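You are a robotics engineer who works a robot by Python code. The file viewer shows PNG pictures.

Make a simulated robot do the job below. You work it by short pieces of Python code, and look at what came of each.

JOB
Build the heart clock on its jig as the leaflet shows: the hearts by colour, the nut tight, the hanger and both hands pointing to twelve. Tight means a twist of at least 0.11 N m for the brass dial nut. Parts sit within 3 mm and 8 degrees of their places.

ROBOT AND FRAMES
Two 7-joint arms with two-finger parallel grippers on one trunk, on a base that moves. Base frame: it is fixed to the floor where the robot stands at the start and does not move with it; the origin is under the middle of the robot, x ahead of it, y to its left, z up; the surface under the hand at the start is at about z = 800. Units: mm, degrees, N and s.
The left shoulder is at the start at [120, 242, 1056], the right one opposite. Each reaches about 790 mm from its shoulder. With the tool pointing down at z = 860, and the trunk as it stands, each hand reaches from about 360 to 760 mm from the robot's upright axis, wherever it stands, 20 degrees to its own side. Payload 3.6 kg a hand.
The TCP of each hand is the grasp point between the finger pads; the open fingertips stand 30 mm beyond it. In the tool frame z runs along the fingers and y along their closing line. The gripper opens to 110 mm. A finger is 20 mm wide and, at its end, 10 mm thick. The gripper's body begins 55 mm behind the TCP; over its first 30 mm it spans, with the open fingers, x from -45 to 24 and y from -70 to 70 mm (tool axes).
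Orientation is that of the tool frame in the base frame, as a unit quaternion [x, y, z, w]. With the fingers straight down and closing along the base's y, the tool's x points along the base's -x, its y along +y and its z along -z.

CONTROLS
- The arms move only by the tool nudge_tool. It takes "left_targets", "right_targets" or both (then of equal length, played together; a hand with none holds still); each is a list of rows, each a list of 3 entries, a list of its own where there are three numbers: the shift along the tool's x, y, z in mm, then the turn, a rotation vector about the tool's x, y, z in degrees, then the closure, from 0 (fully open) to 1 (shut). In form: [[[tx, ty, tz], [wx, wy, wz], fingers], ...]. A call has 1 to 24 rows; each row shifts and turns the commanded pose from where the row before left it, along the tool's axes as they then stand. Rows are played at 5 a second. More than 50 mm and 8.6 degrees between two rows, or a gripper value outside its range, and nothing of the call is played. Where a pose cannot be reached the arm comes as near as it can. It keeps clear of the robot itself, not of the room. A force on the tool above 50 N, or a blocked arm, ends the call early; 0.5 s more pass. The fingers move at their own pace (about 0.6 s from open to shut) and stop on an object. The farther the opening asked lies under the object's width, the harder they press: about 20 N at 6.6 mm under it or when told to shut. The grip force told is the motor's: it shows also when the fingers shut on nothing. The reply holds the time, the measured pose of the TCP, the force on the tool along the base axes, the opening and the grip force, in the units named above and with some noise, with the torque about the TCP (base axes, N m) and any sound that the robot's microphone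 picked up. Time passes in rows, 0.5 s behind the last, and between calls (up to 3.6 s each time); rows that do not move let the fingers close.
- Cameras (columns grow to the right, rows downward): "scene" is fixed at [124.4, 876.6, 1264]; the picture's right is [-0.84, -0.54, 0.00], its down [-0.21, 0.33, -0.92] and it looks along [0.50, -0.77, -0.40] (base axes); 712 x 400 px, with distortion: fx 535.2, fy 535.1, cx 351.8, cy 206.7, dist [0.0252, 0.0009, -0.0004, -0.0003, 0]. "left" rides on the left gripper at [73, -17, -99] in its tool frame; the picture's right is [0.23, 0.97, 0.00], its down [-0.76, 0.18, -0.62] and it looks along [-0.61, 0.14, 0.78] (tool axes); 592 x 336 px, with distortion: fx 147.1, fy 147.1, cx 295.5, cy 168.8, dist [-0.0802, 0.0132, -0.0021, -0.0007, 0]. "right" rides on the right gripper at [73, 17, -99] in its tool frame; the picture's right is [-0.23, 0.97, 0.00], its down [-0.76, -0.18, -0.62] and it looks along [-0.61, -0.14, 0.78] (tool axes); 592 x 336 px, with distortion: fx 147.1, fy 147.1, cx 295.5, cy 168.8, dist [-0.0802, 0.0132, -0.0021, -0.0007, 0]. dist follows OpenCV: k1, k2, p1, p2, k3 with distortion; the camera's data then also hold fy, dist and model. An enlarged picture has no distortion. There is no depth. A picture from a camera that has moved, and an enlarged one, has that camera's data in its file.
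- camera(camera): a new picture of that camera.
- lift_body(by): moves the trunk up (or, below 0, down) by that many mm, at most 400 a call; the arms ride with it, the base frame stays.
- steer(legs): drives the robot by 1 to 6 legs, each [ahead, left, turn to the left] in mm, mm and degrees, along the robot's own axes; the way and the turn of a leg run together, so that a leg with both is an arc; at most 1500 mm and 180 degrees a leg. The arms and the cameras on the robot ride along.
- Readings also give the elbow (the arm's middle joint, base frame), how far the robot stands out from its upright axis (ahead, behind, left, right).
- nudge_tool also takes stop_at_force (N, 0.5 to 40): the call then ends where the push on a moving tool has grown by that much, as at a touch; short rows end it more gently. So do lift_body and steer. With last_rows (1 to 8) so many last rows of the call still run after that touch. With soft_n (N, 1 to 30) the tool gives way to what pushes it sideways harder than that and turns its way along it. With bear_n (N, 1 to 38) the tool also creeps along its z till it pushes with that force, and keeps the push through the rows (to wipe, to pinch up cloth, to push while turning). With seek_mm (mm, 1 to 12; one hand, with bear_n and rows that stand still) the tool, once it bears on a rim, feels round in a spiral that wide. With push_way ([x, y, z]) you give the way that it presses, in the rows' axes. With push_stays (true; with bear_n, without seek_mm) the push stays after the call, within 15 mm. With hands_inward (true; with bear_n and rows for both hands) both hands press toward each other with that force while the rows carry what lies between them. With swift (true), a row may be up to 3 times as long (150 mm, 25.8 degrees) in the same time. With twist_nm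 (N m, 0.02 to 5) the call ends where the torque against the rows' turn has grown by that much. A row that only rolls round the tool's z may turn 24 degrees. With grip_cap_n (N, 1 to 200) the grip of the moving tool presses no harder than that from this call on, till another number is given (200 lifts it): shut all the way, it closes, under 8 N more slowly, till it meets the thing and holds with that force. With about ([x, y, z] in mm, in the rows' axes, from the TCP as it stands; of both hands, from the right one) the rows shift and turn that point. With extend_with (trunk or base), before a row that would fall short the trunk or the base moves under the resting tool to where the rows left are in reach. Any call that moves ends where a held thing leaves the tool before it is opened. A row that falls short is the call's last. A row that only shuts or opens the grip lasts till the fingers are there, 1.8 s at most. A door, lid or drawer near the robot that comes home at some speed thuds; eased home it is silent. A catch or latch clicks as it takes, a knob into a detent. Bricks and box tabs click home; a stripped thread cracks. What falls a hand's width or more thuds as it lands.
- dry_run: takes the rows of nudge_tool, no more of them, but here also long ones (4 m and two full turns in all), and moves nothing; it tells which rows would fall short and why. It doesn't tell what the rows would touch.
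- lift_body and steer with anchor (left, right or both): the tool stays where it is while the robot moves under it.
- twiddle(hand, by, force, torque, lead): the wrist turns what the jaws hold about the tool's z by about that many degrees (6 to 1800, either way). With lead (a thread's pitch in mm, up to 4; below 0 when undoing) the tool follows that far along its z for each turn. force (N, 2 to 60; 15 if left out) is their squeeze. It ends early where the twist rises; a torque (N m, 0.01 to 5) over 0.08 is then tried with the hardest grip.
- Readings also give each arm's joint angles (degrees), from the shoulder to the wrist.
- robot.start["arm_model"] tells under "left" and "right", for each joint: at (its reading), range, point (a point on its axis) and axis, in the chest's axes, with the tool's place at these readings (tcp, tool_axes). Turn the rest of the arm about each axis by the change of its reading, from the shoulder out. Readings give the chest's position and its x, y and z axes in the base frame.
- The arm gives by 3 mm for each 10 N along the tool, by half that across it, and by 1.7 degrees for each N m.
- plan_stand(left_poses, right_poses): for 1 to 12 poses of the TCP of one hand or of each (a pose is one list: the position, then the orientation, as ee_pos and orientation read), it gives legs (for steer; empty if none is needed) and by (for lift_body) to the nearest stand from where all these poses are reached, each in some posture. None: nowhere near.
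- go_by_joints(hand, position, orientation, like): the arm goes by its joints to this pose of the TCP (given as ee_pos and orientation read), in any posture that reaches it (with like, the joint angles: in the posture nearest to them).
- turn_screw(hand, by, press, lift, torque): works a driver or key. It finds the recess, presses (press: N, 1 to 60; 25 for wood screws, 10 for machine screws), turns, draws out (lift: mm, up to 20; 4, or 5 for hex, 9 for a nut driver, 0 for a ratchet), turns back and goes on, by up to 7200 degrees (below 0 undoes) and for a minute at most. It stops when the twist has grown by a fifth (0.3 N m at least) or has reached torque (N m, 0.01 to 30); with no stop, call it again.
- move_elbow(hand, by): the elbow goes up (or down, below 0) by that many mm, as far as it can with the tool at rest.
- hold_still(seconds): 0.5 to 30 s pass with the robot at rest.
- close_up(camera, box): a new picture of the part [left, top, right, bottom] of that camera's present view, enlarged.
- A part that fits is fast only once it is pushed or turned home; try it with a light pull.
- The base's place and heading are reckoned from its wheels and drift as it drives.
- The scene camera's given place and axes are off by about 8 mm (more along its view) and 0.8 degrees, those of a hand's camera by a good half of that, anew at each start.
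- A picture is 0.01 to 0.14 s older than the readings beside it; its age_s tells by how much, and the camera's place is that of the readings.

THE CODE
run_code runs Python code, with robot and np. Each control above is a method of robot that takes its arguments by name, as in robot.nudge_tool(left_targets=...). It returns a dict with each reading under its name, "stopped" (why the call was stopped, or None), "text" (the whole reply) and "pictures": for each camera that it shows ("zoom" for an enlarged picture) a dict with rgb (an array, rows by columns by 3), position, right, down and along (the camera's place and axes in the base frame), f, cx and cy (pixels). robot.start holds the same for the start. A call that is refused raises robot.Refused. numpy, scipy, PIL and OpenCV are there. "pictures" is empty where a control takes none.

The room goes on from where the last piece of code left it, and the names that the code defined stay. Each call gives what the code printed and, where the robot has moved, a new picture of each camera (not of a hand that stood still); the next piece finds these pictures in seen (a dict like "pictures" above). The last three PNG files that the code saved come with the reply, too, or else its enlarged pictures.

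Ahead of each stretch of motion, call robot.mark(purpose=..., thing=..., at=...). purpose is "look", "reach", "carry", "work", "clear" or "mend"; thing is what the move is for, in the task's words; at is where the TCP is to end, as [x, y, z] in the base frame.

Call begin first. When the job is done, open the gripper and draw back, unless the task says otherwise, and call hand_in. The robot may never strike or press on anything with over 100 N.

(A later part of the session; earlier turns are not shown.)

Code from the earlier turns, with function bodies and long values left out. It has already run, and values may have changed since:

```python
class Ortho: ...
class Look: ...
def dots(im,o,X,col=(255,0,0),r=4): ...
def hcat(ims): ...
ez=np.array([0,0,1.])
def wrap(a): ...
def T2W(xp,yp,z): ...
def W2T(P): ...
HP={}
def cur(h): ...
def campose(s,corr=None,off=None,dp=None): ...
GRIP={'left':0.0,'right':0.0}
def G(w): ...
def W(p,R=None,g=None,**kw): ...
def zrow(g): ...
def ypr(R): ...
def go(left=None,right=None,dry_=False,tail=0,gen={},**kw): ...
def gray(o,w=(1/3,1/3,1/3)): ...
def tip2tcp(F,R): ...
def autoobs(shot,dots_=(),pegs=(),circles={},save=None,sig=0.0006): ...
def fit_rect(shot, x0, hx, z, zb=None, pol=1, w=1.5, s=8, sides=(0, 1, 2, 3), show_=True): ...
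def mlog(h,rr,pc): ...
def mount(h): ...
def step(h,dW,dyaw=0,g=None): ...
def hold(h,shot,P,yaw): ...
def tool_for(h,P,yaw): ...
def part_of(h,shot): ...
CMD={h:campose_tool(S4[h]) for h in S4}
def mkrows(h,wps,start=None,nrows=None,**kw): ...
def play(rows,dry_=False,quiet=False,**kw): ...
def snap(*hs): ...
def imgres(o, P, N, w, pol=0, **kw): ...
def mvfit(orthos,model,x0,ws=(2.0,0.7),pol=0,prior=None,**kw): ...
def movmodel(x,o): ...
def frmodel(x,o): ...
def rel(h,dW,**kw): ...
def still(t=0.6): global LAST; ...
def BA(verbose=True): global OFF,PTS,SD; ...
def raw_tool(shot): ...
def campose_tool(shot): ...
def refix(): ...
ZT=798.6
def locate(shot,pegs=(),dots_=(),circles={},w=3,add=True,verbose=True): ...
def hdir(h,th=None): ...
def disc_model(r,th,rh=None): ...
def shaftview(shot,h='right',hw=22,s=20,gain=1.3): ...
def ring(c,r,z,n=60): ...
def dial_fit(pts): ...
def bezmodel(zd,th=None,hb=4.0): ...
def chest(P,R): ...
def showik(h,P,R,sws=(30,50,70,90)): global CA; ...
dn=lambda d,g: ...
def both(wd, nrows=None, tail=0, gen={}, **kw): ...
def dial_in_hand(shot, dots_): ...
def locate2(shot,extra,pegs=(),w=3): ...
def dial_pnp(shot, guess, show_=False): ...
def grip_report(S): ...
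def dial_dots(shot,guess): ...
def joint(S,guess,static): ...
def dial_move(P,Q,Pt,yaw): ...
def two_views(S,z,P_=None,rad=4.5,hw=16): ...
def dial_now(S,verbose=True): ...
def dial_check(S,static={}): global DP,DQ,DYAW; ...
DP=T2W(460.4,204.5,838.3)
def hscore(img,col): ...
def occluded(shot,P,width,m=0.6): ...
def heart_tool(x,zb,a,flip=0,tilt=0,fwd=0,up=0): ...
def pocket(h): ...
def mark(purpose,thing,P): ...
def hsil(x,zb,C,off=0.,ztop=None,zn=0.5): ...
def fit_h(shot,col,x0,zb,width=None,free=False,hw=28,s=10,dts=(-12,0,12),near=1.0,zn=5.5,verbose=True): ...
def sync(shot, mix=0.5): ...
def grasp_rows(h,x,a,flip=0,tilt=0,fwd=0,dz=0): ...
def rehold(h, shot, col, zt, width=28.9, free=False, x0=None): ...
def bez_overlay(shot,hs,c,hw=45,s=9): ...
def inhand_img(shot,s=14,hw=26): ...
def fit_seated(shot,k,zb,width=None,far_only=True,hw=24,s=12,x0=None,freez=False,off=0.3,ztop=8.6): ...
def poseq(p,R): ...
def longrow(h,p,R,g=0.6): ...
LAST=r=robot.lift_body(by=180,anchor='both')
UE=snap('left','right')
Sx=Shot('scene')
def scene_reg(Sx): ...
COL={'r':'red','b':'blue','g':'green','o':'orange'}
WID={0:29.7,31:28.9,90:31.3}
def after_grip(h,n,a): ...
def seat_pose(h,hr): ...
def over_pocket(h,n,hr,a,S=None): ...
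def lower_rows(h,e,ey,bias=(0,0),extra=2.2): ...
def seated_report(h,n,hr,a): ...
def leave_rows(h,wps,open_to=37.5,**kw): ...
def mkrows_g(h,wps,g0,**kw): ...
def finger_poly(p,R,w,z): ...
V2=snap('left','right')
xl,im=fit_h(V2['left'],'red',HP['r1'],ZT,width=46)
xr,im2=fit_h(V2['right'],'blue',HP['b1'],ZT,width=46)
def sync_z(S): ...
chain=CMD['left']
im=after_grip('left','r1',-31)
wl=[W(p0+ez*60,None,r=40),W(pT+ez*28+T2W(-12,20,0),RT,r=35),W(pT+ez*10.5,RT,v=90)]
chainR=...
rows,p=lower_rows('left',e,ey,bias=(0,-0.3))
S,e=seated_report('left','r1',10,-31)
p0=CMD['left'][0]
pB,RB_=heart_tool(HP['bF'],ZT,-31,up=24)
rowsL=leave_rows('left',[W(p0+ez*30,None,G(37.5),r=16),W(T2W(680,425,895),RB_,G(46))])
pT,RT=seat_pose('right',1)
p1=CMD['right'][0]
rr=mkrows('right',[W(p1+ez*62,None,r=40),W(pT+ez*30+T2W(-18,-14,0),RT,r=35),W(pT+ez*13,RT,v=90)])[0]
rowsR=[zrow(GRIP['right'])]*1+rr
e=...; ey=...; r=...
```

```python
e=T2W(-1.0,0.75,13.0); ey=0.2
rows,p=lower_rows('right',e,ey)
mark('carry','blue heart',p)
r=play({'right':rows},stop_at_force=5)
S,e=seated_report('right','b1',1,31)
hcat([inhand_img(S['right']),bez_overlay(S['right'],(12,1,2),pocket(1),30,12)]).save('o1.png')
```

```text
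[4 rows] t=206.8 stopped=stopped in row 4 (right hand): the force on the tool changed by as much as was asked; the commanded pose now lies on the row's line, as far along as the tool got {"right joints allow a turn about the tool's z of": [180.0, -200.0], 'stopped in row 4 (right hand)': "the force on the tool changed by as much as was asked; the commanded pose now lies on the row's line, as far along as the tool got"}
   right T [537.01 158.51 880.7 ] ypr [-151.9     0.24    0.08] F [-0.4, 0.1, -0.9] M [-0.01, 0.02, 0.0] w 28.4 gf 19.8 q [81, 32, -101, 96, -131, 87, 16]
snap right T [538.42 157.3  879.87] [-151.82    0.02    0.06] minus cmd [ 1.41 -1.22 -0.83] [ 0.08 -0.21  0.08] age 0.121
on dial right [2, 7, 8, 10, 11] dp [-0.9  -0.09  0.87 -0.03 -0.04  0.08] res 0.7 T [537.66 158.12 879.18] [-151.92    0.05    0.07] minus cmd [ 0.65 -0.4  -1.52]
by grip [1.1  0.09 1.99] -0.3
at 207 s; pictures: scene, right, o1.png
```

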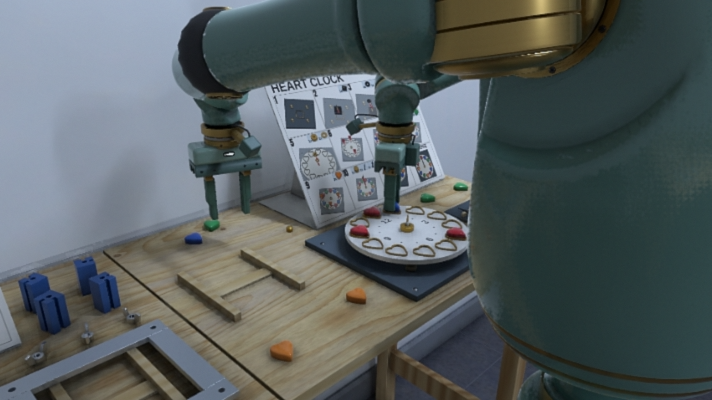

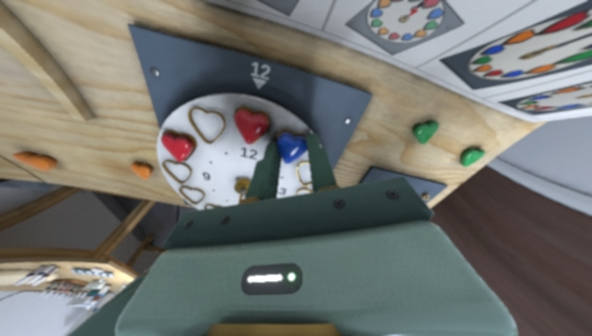

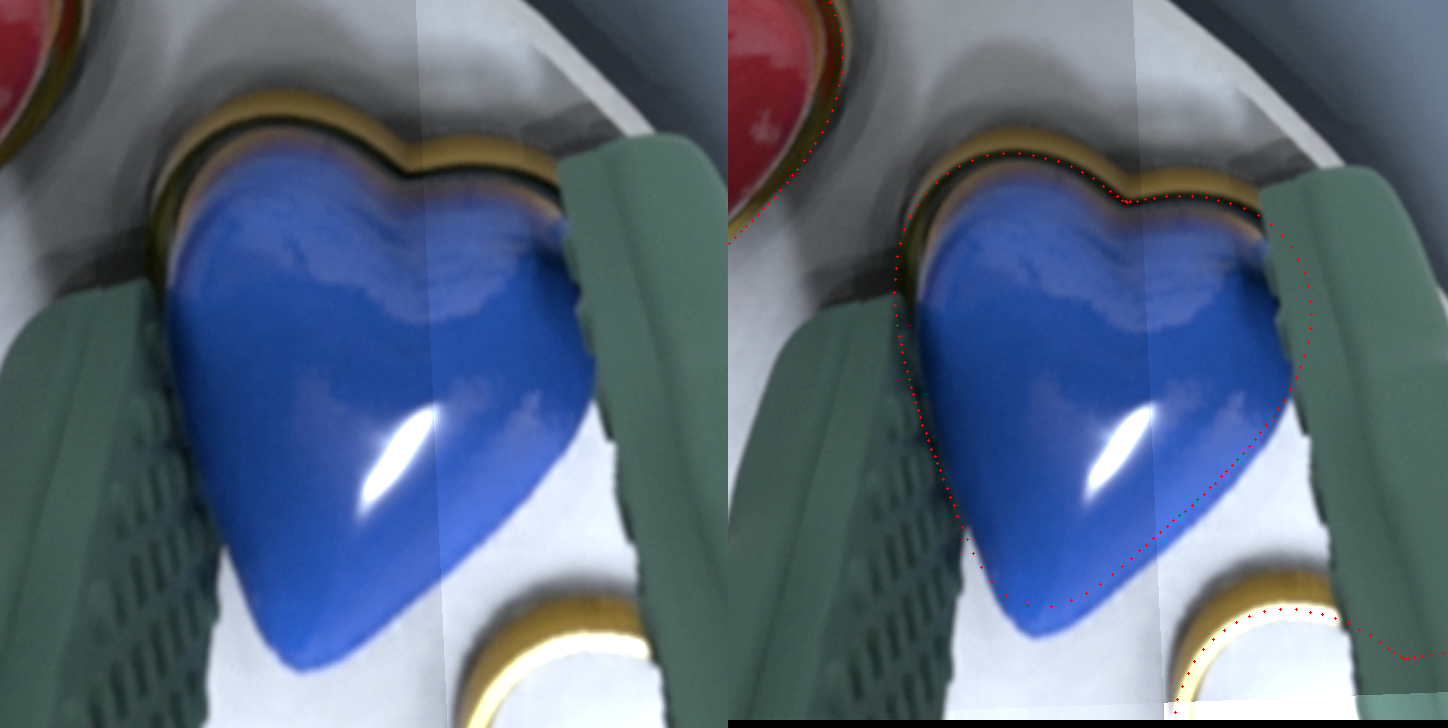

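```python
d=T2W(-1.3,-0.1,0)
rows=[step('right',d-ez*0.5),step('right',T2W(-0.2,0,-2.5)),step('right',-ez*2.5)]
mark('carry','blue heart',CMD['right'][0]+d-ez*2.5)
r=play({'right':rows},stop_at_force=5)
S,e=seated_report('right','b1',1,31)
hcat([inhand_img(S['right']),bez_overlay(S['right'],(12,1,2),pocket(1),30,12)]).save('o1.png')
```

```text
[3 rows] t=208.2 stopped=stopped in row 3 (right hand): the force on the tool changed by as much as was asked; the commanded pose now lies on the row's line, as far along as the tool got {"right joints allow a turn about the tool's z of": [180.0, -200.0], 'stopped in row 3 (right hand)': "the force on the tool changed by as much as was asked; the commanded pose now lies on the row's line, as far along as the tool got"}
   right T [534.97 157.56 877.1 ] ypr [-151.9     0.13    0.1 ] F [1.1, -0.6, 0.9] M [0.01, -0.03, 0.06] w 28.4 gf 19.6 q [80, 32, -101, 96, -131, 86, 16]
snap right T [536.79 156.86 875.86] [-151.86    0.      0.08] minus cmd [ 1.83 -0.7  -1.24] [ 0.05 -0.12  0.05] age 0.106
on dial right [2, 7, 8, 10, 11] dp [-0.76  0.31 -0.41 -0.06 -0.05 -0.01] res 0.4 T [536.48 157.68 876.46] [-151.88    0.06    0.03] minus cmd [ 1.51  0.12 -0.64]
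by grip [-0.09 -0.33 -0.73] -0.2
at 208 s; pictures: scene, o1.png
```

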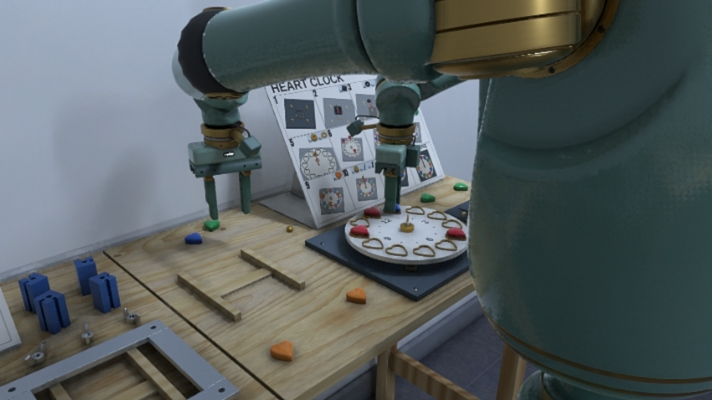

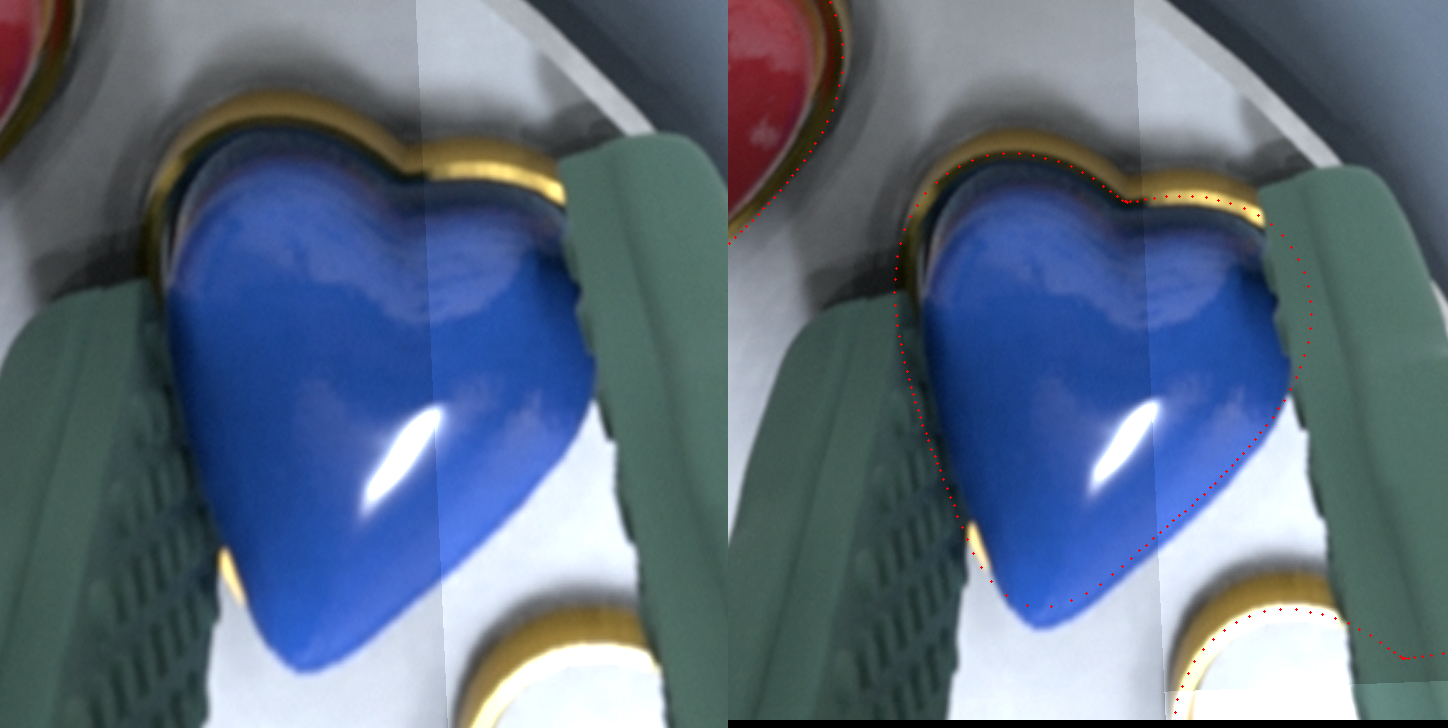

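```python
p0=CMD['right'][0]
pR,RR_=heart_tool(HP['b2'],ZT,-31,1,up=24); print(W2T(pR),ypr(RR_))
rowsR=leave_rows('right',[W(p0+ez*30,None,G(37.5),r=16),W(pR+T2W(25,33,36),RR_,G(44),r=45),W(pR,RR_,G(44))])
r=play({'right':rowsR},dry_=True)
if 'every row' in r['text']:
    mark('reach','blue heart',pR-ez*24)
    r=play({'right':rowsR})
    V3=snap('right'); xr,im=fit_h(V3['right'],'blue',HP['b2'],ZT,width=44); im.save('o1.png')
```

```text
[358.33 -78.83 859.7 ] [140.33  -0.     0.  ]
15 rows: every row is in reach
[15 rows] t=211.9 stopped=None {"right joints allow a turn about the tool's z of": [100.0, -240.0]}
   right T [357.54 -78.06 859.6 ] ypr [140.53   0.05   0.15] F [-0.2, 0.5, 0.6] M [0.0, 0.0, 0.01] w 44.3 gf 0.1 q [61, 84, -97, 128, -142, 71, 73]
snap right T [357.28 -79.37 859.17] [140.54   0.15   0.02] minus cmd [-1.04 -0.54 -0.53] [0.11 0.11 0.21] age 0.134
heart blue T [356.94 -82.55 798.6 ] rot -8.2 | mask fit diff [-0.2   0.11 -0.05] off,ztop [0.  9.8] res 0.07 n 94
at 212 s; pictures: scene, right, o1.png
```

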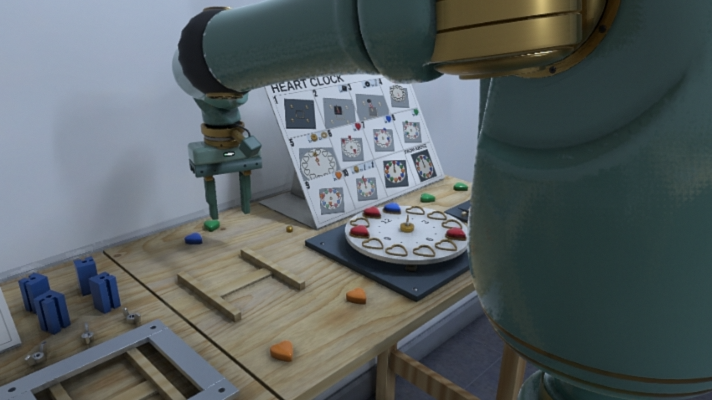

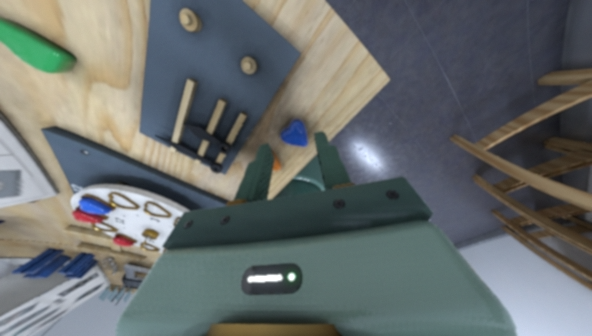

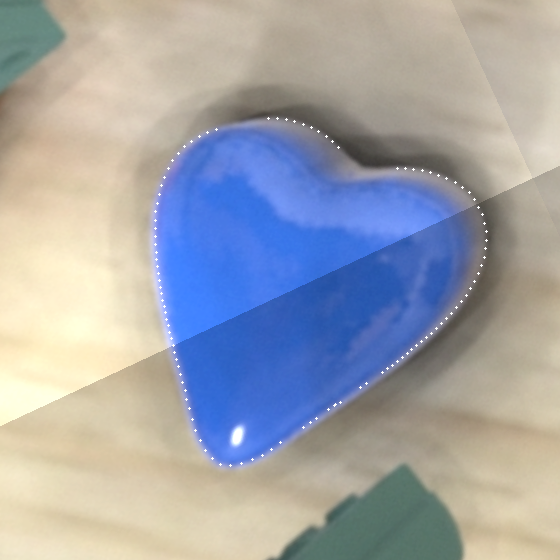

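```python
def over_pocket(h,n,hr,a,S=None):
    S=S or snap(h); dial_now({h:S[h]}); k=pocket(hr)
    P,y,Q=part_of(h,S[h]); x,im=fit_h(S[h],COL[n[0]],np.r_[P[:2],y],P[2],width=WID[abs(a)],dts=(0,),verbose=False)
    print('by grip',W2T(P-np.r_[k[:2],DP[2]]),round(wrap(y-k[2]),1),'by picture',W2T(np.r_[x[:2],P[2]]-np.r_[k[:2],DP[2]]),round(wrap(x[2]-k[2]),1))
    sync(S[h]); e=P-np.r_[k[:2],DP[2]]; ey=wrap(y-k[2])
    return e,ey,hcat([im,bez_overlay(S[h],((hr-2)%12+1,hr,hr%12+1),k,56,5)])
def do_grasp(h,n,a,flip=0,tilt=0,fwd=0,other=None):
    rows,p=grasp_rows(h,HP[n],a,flip,tilt,fwd,dz=-0.3)
    mark('reach',COL[n[0]]+' heart',p)
    r=play({h:rows}); chain=CMD[h]
    im=after_grip(h,n,a); CMD[h]=((CMD[h][0]+chain[0])/2,CMD[h][1])
    return im
def carry_rows(h,hr,via=(),hover=12.5,lift=62):
    pT,RT=seat_pose(h,hr); p1=CMD[h][0]; src=(via[-1]['p'] if via else p1)-pT; src[2]=0; src/=np.linalg.norm(src)
    print('seat',W2T(pT),ypr(RT))
    return mkrows(h,[W(p1+ez*lift,None,r=40),*via,W(pT+ez*30+src*22,RT,r=35),W(pT+ez*hover,RT,v=90)])[0],pT
HP['b2']=xr; sync_z(V3['right'])
im=do_grasp('right','b2',-31,1)
rows,pT=carry_rows('right',4)
r=play({'right':rows},dry_=True)
if 'every row' in r['text'] and 27<LAST['right_grip_width']<30:
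    mark('carry','blue heart',pT)
    r=play({'right':rows})
    e,ey,im2=over_pocket('right','b2',4,-31); hcat([im,im2]).save('o1.png')
```

```text
[5 rows] t=213.7 stopped=None {"right joints allow a turn about the tool's z of": [100.0, -250.0]}
   right T [358.81 -81.57 835.2 ] ypr [140.53   0.21   0.1 ] F [0.0, 0.1, -0.1] M [0.0, 0.03, 0.01] w 28.5 gf 19.3 q [58, 82, -98, 124, -142, 68, 74]
snap right T [359.29 -81.72 834.63] [140.68   0.22   0.15] minus cmd [-0.04 -0.2  -0.77] [ 0.08  0.25 -0.08] age 0.115
heart blue T [356.67 -81.88 798.31] rot -8.6 | mask fit diff [-0.21  0.1  -0.47] off,ztop [0.  9.8] res 0.04 n 69
held right [-1.78  1.7  36.33]
seat [418.05 131.66 874.61] [147.81   0.22   0.15]
11 rows: every row is in reach
[11 rows] t=216.2 stopped=None {"right joints allow a turn about the tool's z of": [100.0, -290.0]}
   right T [418.91 131.7  886.1 ] ypr [147.66  -0.17  -0.19] F [0.5, 0.2, 0.0] M [0.03, 0.0, -0.01] w 28.5 gf 19.9 q [70, 45, -96, 125, -149, 98, 86]
snap right T [420.2  131.   887.56] [147.52  -0.18  -0.06] minus cmd [ 2.15 -0.67  0.45] [-0.13 -0.44 -0.28] age 0.122
on dial right [1, 2, 7, 8, 10, 11] dp [ 1.58  0.78  0.31 -0.08  0.1  -0.  ] res 0.4 T [418.25 130.4  887.9 ] [147.59  -0.09  -0.  ] minus cmd [ 0.2  -1.26  0.78]
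by grip [ 0.42 -1.27 13.27] -0.2 by picture [ 0.18 -1.25 13.27] -0.3
at 216 s; pictures: scene, right, o1.png
```

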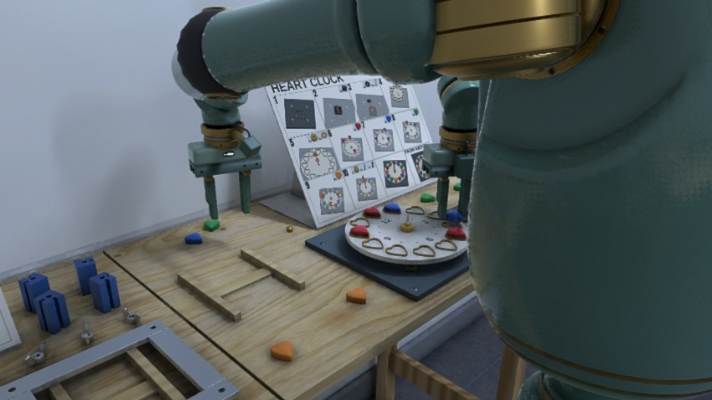

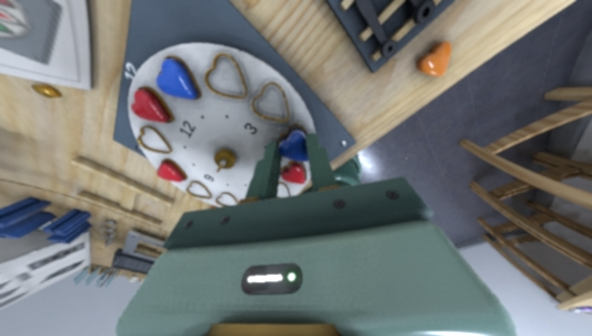

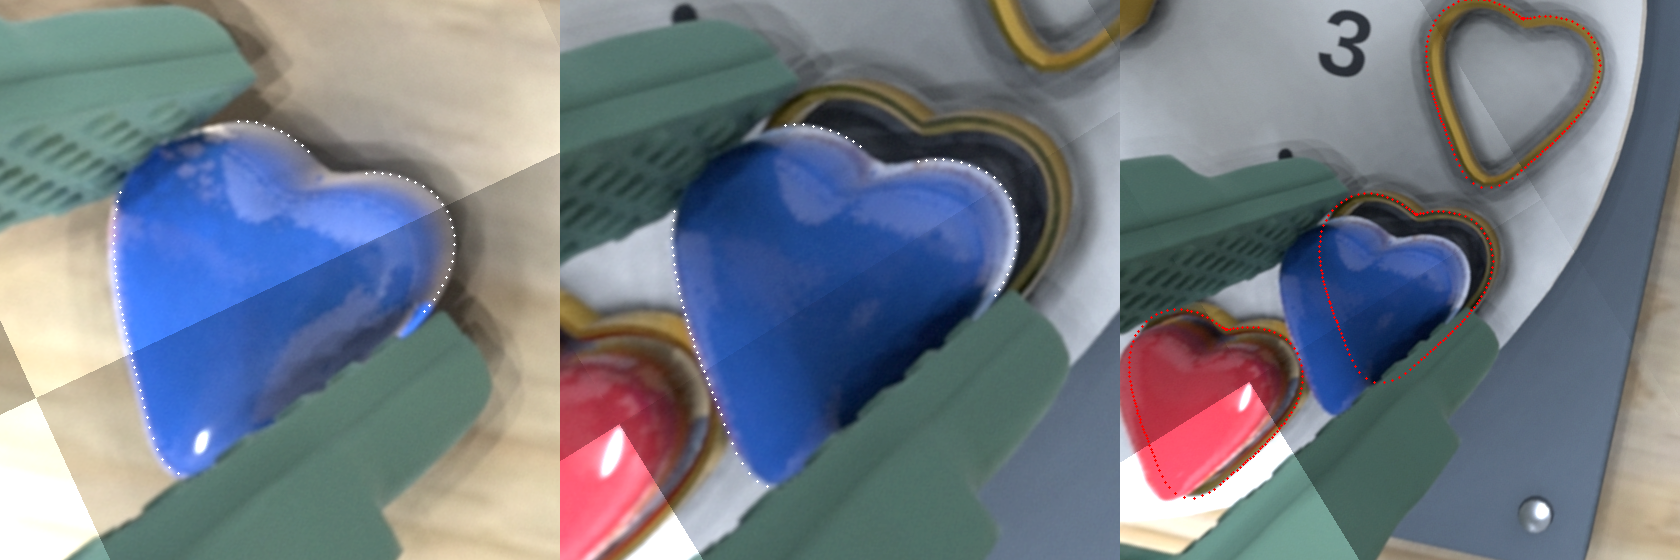

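```python
def do_lower(h,n,hr,a,e,ey,bias=(-0.7,0),f=7):
    rows,p=lower_rows(h,e,ey,bias=bias,extra=3.0)
    mark('carry',COL[n[0]]+' heart',p)
    r=play({h:rows},stop_at_force=f)
    S,e=seated_report(h,n,hr,a)
    hcat([inhand_img(S[h]),bez_overlay(S[h],((hr-2)%12+1,hr,hr%12+1),pocket(hr),30,12)]).save('o1.png')
    return S,e
S,e=do_lower('right','b2',4,-31,e,ey,bias=(-0.5,0))
```

```text
[5 rows] t=217.8 stopped=stopped in row 5 (right hand): the force on the tool changed by as much as was asked; the commanded pose now lies on the row's line, as far along as the tool got {"right joints allow a turn about the tool's z of": [100.0, -290.0], 'stopped in row 5 (right hand)': "the force on the tool changed by as much as was asked; the commanded pose now lies on the row's line, as far along as the tool got"}
   right T [418.88 132.3  877.6 ] ypr [147.81  -0.09   0.21] F [0.2, -1.0, 1.8] M [-0.04, -0.01, -0.02] w 28.5 gf 19.8 q [70, 44, -96, 124, -149, 97, 86]
snap right T [419.8  132.71 878.17] [147.89  -0.04   0.13] minus cmd [0.92 0.41 0.57] [ 0.09 -0.03  0.08] age 0.136
on dial right [1, 2, 7, 8, 10, 11] dp [ 0.64  0.19  0.9   0.01  0.19 -0.08] res 0.7 T [418.56 132.47 877.58] [148.07  -0.03   0.23] minus cmd [-0.32  0.17 -0.02]
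by grip [0.62 0.67 2.96] 0.3
at 218 s; pictures: scene, right, o1.png
```

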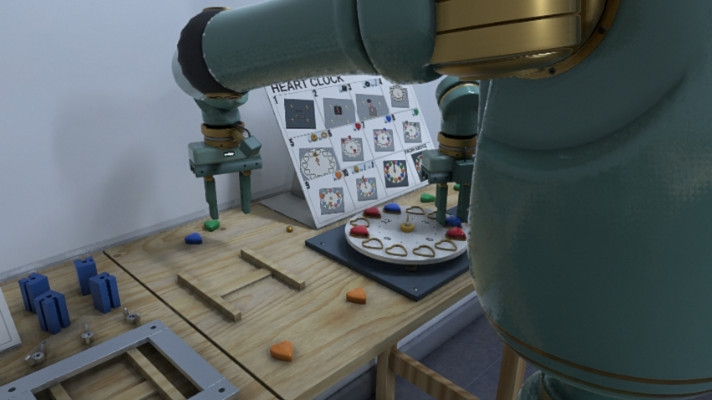

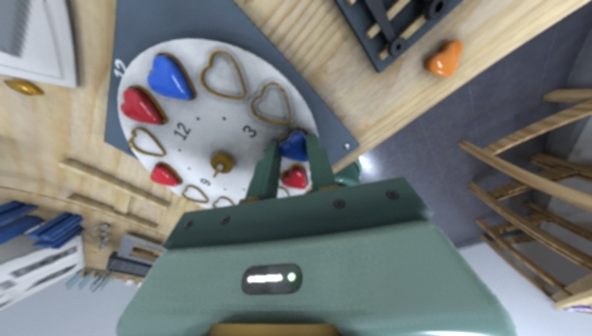

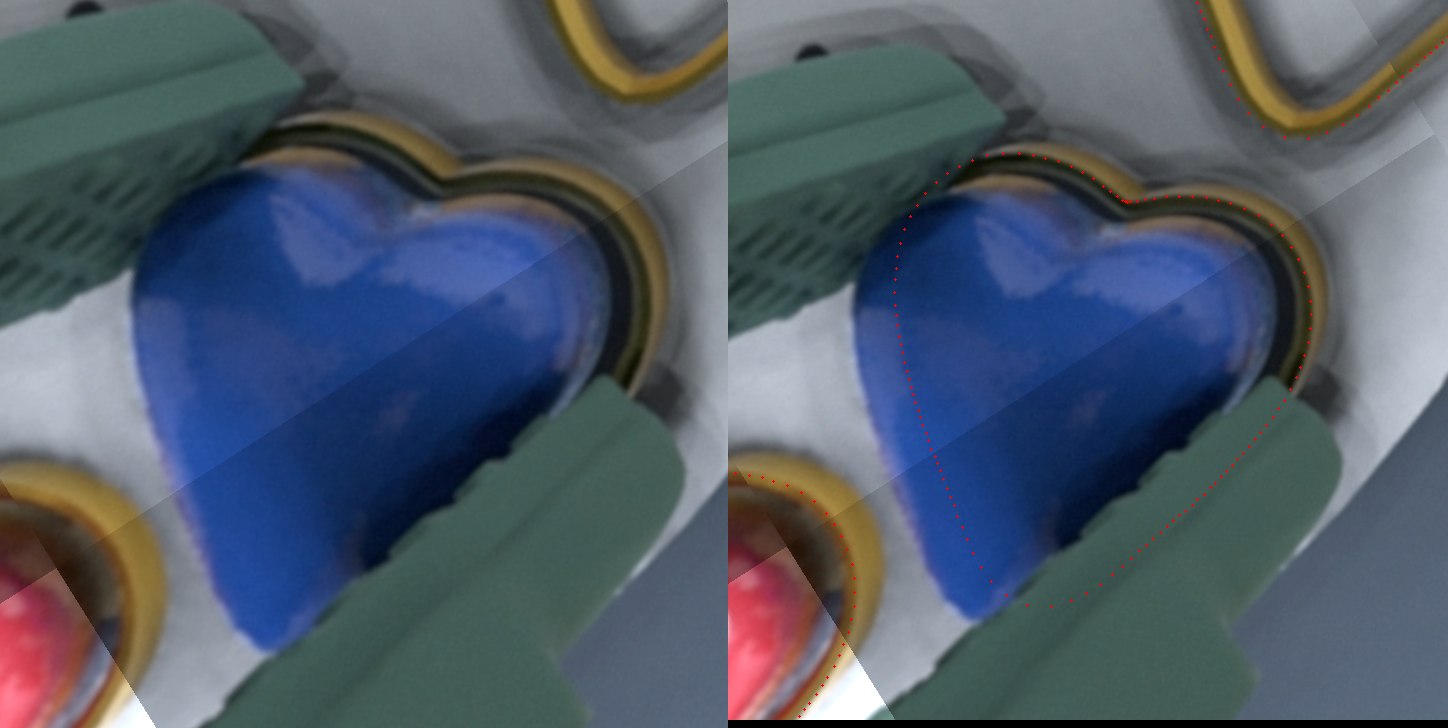

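```python
d=T2W(-0.1,-0.9,0)
rows=[step('right',d-ez*0.6),step('right',-ez*2.6),step('right',-ez*3.0)]
mark('carry','blue heart',CMD['right'][0]+d-ez*2.5)
r=play({'right':rows},stop_at_force=7)
S,e=seated_report('right','b2',4,-31)
hcat([inhand_img(S['right']),bez_overlay(S['right'],(3,4,5),pocket(4),30,12)]).save('o1.png')
```

```text
[3 rows] t=219.1 stopped=stopped in row 3 (right hand): the force on the tool changed by as much as was asked; the commanded pose now lies on the row's line, as far along as the tool got {"right joints allow a turn about the tool's z of": [100.0, -290.0], 'stopped in row 3 (right hand)': "the force on the tool changed by as much as was asked; the commanded pose now lies on the row's line, as far along as the tool got"}
   right T [418.31 131.16 876.  ] ypr [147.81  -0.24   0.27] F [0.6, -2.6, 1.8] M [-0.04, -0.07, -0.04] w 28.5 gf 19.5 q [69, 44, -96, 123, -150, 97, 86]
snap right T [418.58 131.74 875.58] [147.87  -0.12   0.15] minus cmd [ 0.27  0.58 -0.42] [ 0.17 -0.01  0.05] age 0.111
on dial right [1, 2, 7, 8, 10, 11] dp [-0.21 -0.17  0.71  0.01  0.14 -0.08] res 1.0 T [418.32 131.88 874.9 ] [148.01  -0.12   0.21] minus cmd [ 0.01  0.73 -1.1 ]
by grip [0.44 0.06 0.28] 0.2
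at 219 s; pictures: scene, o1.png
```

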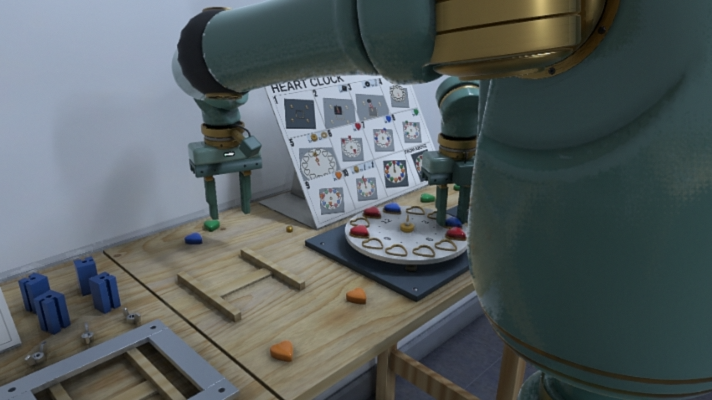

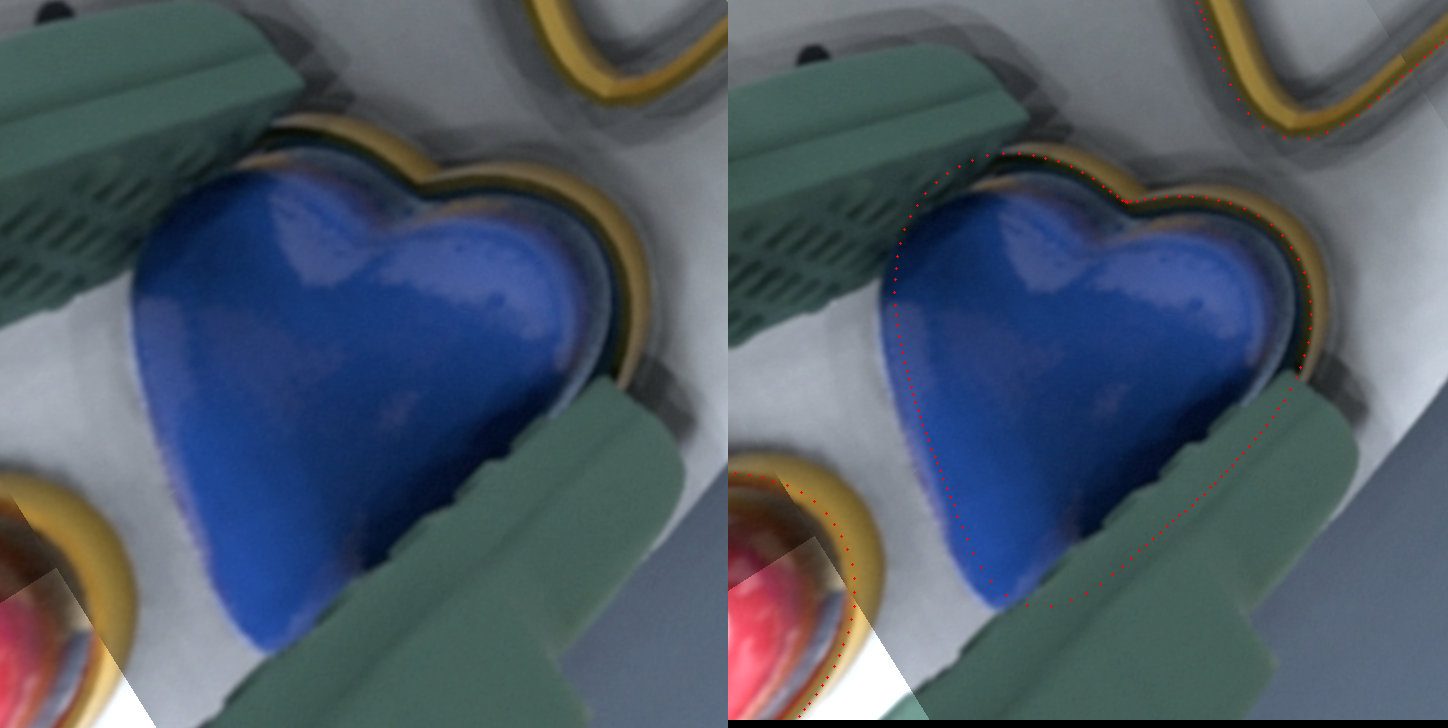

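```python
p0=CMD['right'][0]
pR,RR_=heart_tool(HP['g1'],ZT,31,1,up=26); print(W2T(pR),ypr(RR_))
rowsR=leave_rows('right',[W(p0+ez*32,None,G(37.5),r=16),W(pR+T2W(-24,21,34),RR_,G(46),r=45),W(pR,RR_,G(46))],wmax=42)
r=play({'right':rowsR},dry_=True)
if 'every row' in r['text']:
    mark('reach','green heart',pR-ez*26)
    r=play({'right':rowsR})
    mark('reach','blue heart',heart_tool(HP['bF'],ZT,-31)[0])
    LAST=r=robot.lift_body(by=-140,anchor='both')
    print(r['stopped'],r['time_s'],r['chest position'],[(W2T(cur(h)[0]),r[h+'_joint angles']) for h in ('left','right')])
    V4=snap('left','right'); xr,im=fit_h(V4['right'],'green',HP['g1'],ZT,width=46)
    xl,im2=fit_h(V4['left'],'green',HP['gF'],ZT,width=46,zn=3); hcat([im,im2]).save('o1.png')
```

```text
[582.71 -12.48 861.7 ] [-117.   -0.    0.]
18 rows: every row is in reach
[18 rows] t=223.2 stopped=None {"right joints allow a turn about the tool's z of": [240.0, -130.0]}
   right T [581.37 -11.75 860.4 ] ypr [-117.1     0.11   -0.56] F [0.0, -0.1, 1.2] M [-0.03, 0.0, 0.01] w 45.9 gf 0.0 q [83, 47, -106, 84, -118, 76, -44]
None 226.0 [224.0, 248.9, 1105.0] [(array([681.94, 425.15, 896.6 ]), [108.3, 22.8, -100.9, 75.8, 127.0, -99.0, 64.9]), (array([581.6, -11.4, 860.9]), [107.6, 59.7, -104.3, 107.5, -119.5, 94.8, -43.4])]
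snap left T [680.71 425.31 895.49] [-17.15   0.15   0.04] minus cmd [0.71 0.31 0.49] [-0.03 -0.15 -0.1 ] age 0.119
snap right T [583.08 -13.25 862.4 ] [-116.94   -0.02   -0.18] minus cmd [ 0.37 -0.76  0.7 ] [0.13 0.13 0.06] age 0.118
heart green T [580.25 -13.65 798.6 ] rot 31.8 | mask fit diff [-0.56 -0.24 -0.56] off,ztop [0.09 9.8 ] res 0.04 n 107
heart green T [779.36 406.81 798.6 ] rot -37.2 | mask fit diff [-0.09 -0.29  1.83] off,ztop [0.  9.8] res 0.08 n 79
at 226 s; pictures: scene, right, o1.png
```

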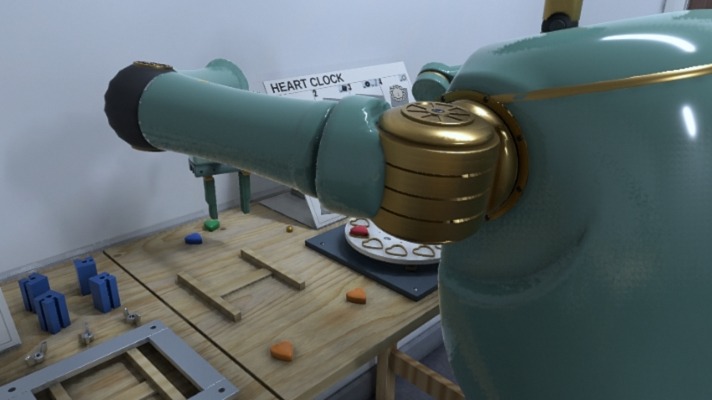

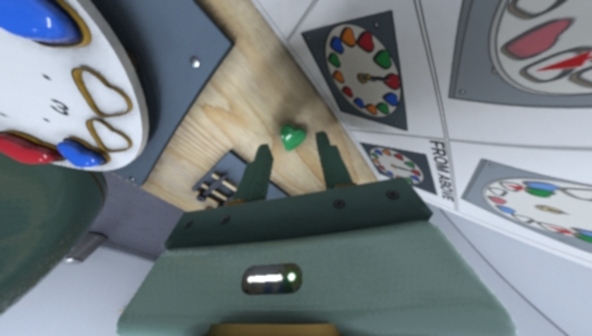

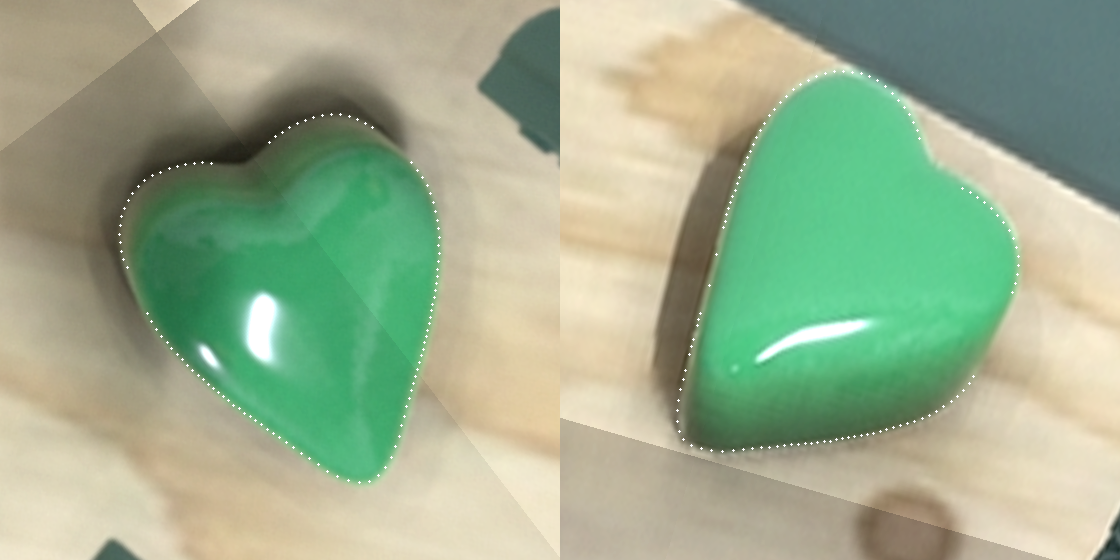

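```python
HP['g1']=xr; HP['gF']=xl
o=Ortho(V4['right'],ZT,T2W(610,0,0)[:2],[70,130],4); im=o.pil(None,1.1)
dots(im,o,[T2W(x_,y_,ZT) for x_ in (620,630,640) for y_ in range(-120,121,20)],(255,0,0),2); im.save('o1.png')
print('cam',W2T(campose(V4['right'])[0]))
# the right camera's body, as the scene camera saw it earlier
Look(Sx,campose(UE['right'])[0],70,800,fetch=False).pil(1.2).save('o2.png')
```

```text
cam [633.04  42.71 961.12]
at 226 s; pictures: o1.png, o2.png
```

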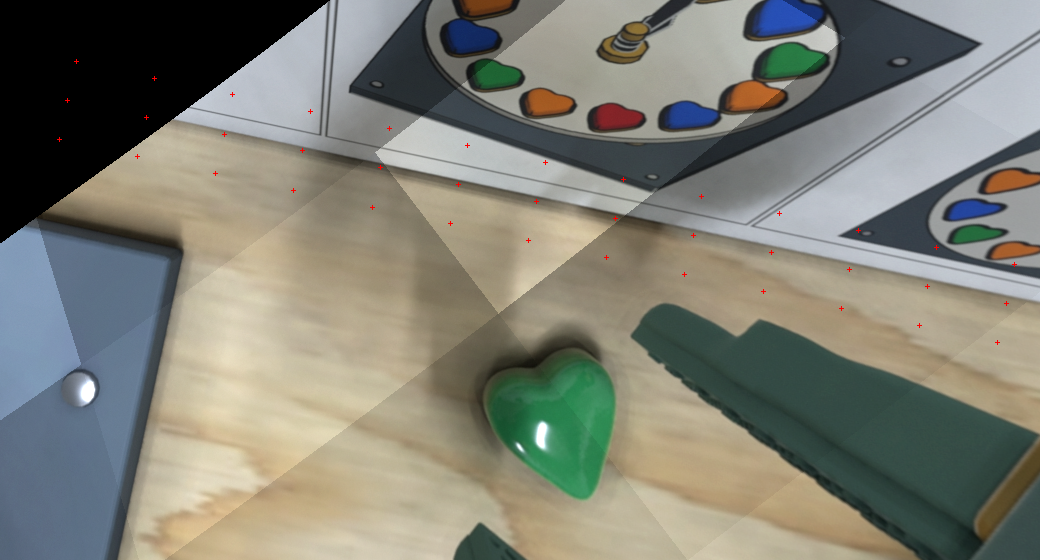

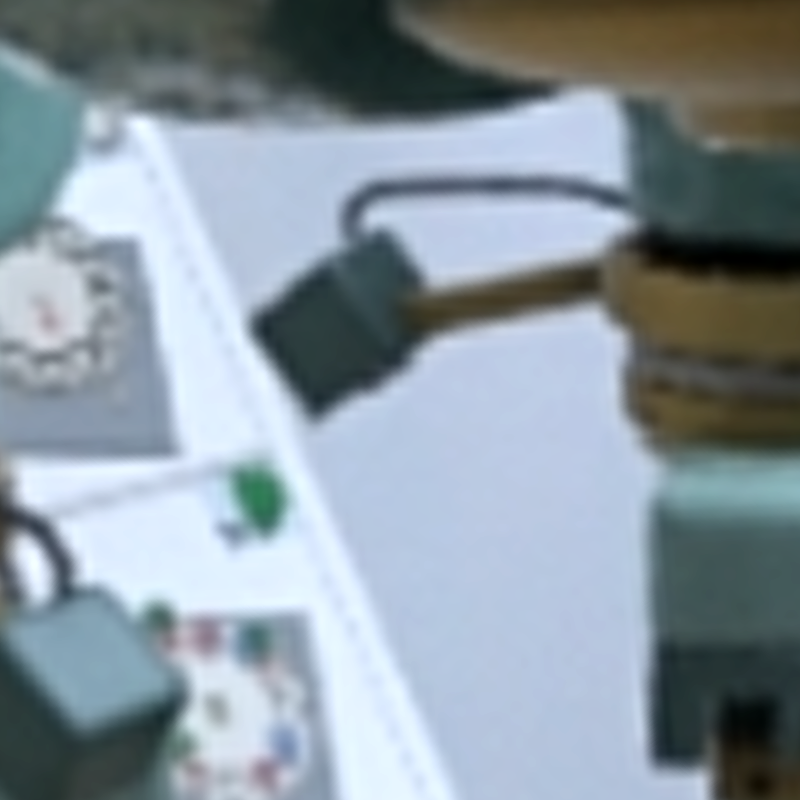

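```python
sync_z(V4['left'])
pB,RB_=heart_tool(HP['bF'],ZT,-31,up=24)
wl=[W(pB+T2W(-8,-4,16),RB_,G(46),r=20),W(pB,RB_,G(46))]
r=go(wl,dry_=True)
if 'every row' in r['text']:
    mark('reach','blue heart',pB-ez*24)
    r=go(wl)
    V5=snap('left'); xl,im=fit_h(V5['left'],'blue',HP['bF'],ZT,width=46); im.save('o1.png')
```

```text
6 rows: every row is in reach
[6 rows] t=227.7 stopped=None {"left joints allow a turn about the tool's z of": [220.0, -140.0]}
   left T [755.35 463.16 859.6 ] ypr [-17.21   0.11   0.03] F [0.0, 0.2, 0.7] M [0.01, 0.02, 0.04] w 45.1 gf 0.0 q [101, 14, -97, 45, 124, -100, 44]
snap left T [754.93 462.95 860.23] [-17.1    0.07  -0.07] minus cmd [ 1.13 -0.52  0.53] [-0.1  -0.02 -0.05] age 0.134
heart blue T [753.76 459.02 798.6 ] rot 14.2 | mask fit diff [-0.08  0.   -0.49] off,ztop [0.15 9.8 ] res 0.05 n 91
at 228 s; pictures: scene, left, o1.png
```

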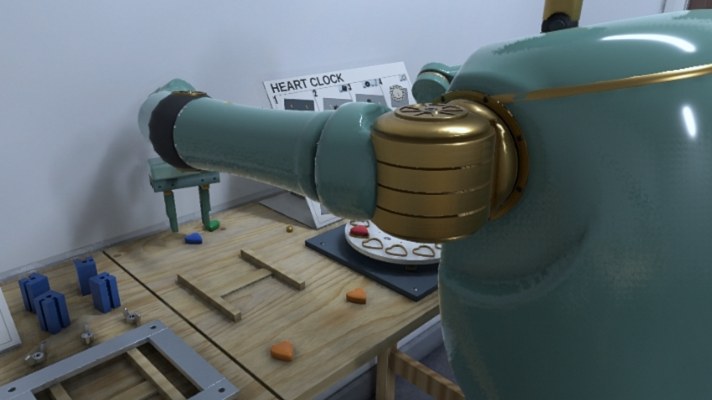

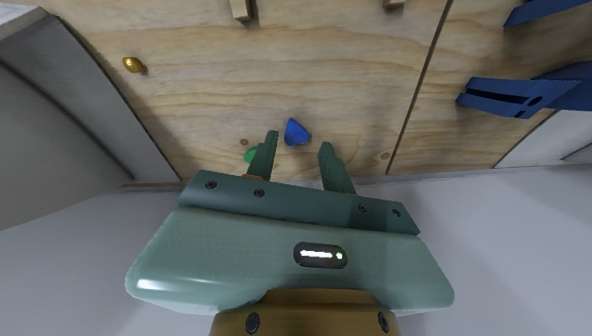

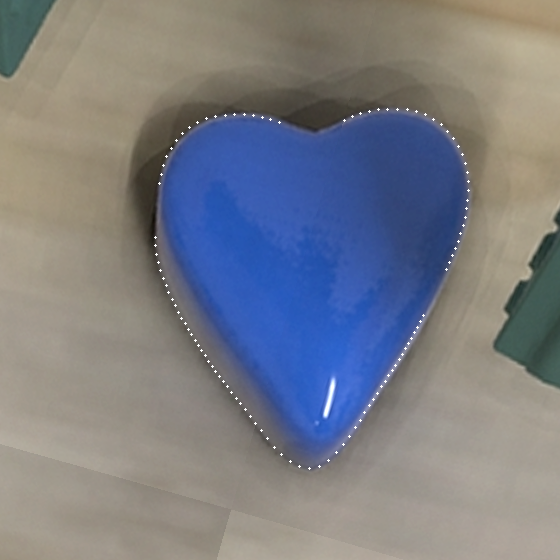

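```python
Ortho(V5['left'],ZT+5,T2W(667,307,0)[:2],20,20).pil(5,1.3).save('o3.png'); VCAP=V5['left']
Ortho(V5['left'],ZT,T2W(810,440,0)[:2],[60,100],4)
HP['bF']=xl; sync_z(V5['left'])
im=do_grasp('left','bF',-31)
rowsL,pT=carry_rows('left',8)
Sr=snap('right')['right']; HP['g1'],_=fit_h(Sr,'green',HP['g1'],ZT,width=46); sync_z(Sr)
rowsR,pr=grasp_rows('right',HP['g1'],31,1,dz=-0.3)
rowsR=[zrow(GRIP['right'])]*(len(rowsL)-len(rowsR)-1)+rowsR+[zrow(rowsR[-1][2])]
r=play({'left':rowsL,'right':rowsR},dry_=True)
if 'every row' in r['text'] and 27<LAST['left_grip_width']<30:
    mark('carry','blue heart',pT)
    r=play({'left':rowsL,'right':rowsR}); chainR=CMD['right']
    im3=after_grip('right','g1',31); CMD['right']=((CMD['right'][0]+chainR[0])/2,CMD['right'][1])
    e,ey,im2=over_pocket('left','bF',8,-31); hcat([im,im2]).save('o1.png'); im3.save('o2.png')
```

```text
[5 rows] t=229.7 stopped=None {"left joints allow a turn about the tool's z of": [220.0, -140.0]}
   left T [755.18 460.15 836.4 ] ypr [-16.6   -0.25   0.05] F [0.8, 0.5, 0.1] M [-0.04, 0.06, 0.03] w 28.1 gf 20.1 q [98, 12, -97, 42, 122, -98, 42]
snap left T [754.72 459.55 835.55] [-16.59  -0.25  -0.01] minus cmd [-0.86 -1.34  0.15] [0.11 0.22 0.18] age 0.104
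heart blue T [753.21 457.99 798.18] rot 13.8 | mask fit diff [-0.07  0.09 -0.41] off,ztop [0.3 9.8] res 0.03 n 69
held left [ 0.84 -1.91 37.38]
seat [421.23 281.18 875.68] [-31.85  -0.25  -0.01]
snap right T [583.09 -13.88 862.09] [-116.97   -0.04   -0.26] minus cmd [ 0.38 -1.39  0.39] [0.2  0.18 0.03] age 0.137
heart green T [580.16 -14.14 798.6 ] rot 31.7 | mask fit diff [-0.59 -0.25 -0.44] off,ztop [0.11 9.8 ] res 0.04 n 107
14 rows: every row is in reach
[14 rows] t=233.2 stopped=None {"left joints allow a turn about the tool's z of": [320.0, -130.0], "right joints allow a turn about the tool's z of": [240.0, -130.0]}
   left T [422.38 281.94 886.9 ] ypr [-31.82  -0.15   0.06] F [0.4, -0.4, -0.1] M [-0.01, -0.02, -0.01] w 28.1 gf 19.6 q [116, 8, -104, 121, 120, -88, 104]
   right T [583.1  -13.12 834.9 ] ypr [-117.57   -0.21    0.1 ] F [0.4, 0.6, 1.0] M [0.0, 0.02, -0.02] w 28.1 gf 20.2 q [104, 60, -104, 107, -121, 91, -41]
snap right T [582.32 -13.88 834.54] [-117.52   -0.24    0.08] minus cmd [-0.45  0.25 -0.86] [ 0.13 -0.22 -0.26] age 0.132
heart green T [580.41 -12.64 798.42] rot 31.7 | mask fit diff [-0.06 -0.17 -0.23] off,ztop [-0.   9.8] res 0.04 n 71
held right [ 0.06 -2.32 36.12]
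snap left T [421.01 284.   887.01] [-31.81  -0.1    0.21] minus cmd [-0.21  2.82 -1.17] [ 0.05 -0.26  0.03] age 0.133
on dial left [4, 5, 7, 10] dp [ 0.06  0.83 -0.14 -0.04  0.01 -0.04] res 0.2 T [421.62 283.87 887.68] [-31.78  -0.06   0.2 ] minus cmd [ 0.4   2.69 -0.5 ]
by grip [ 0.58  2.74 11.99] 0.1 by picture [ 0.46  2.69 11.99] 0.2
at 233 s; pictures: scene, right, left, o3.png, o1.png, o2.png
```

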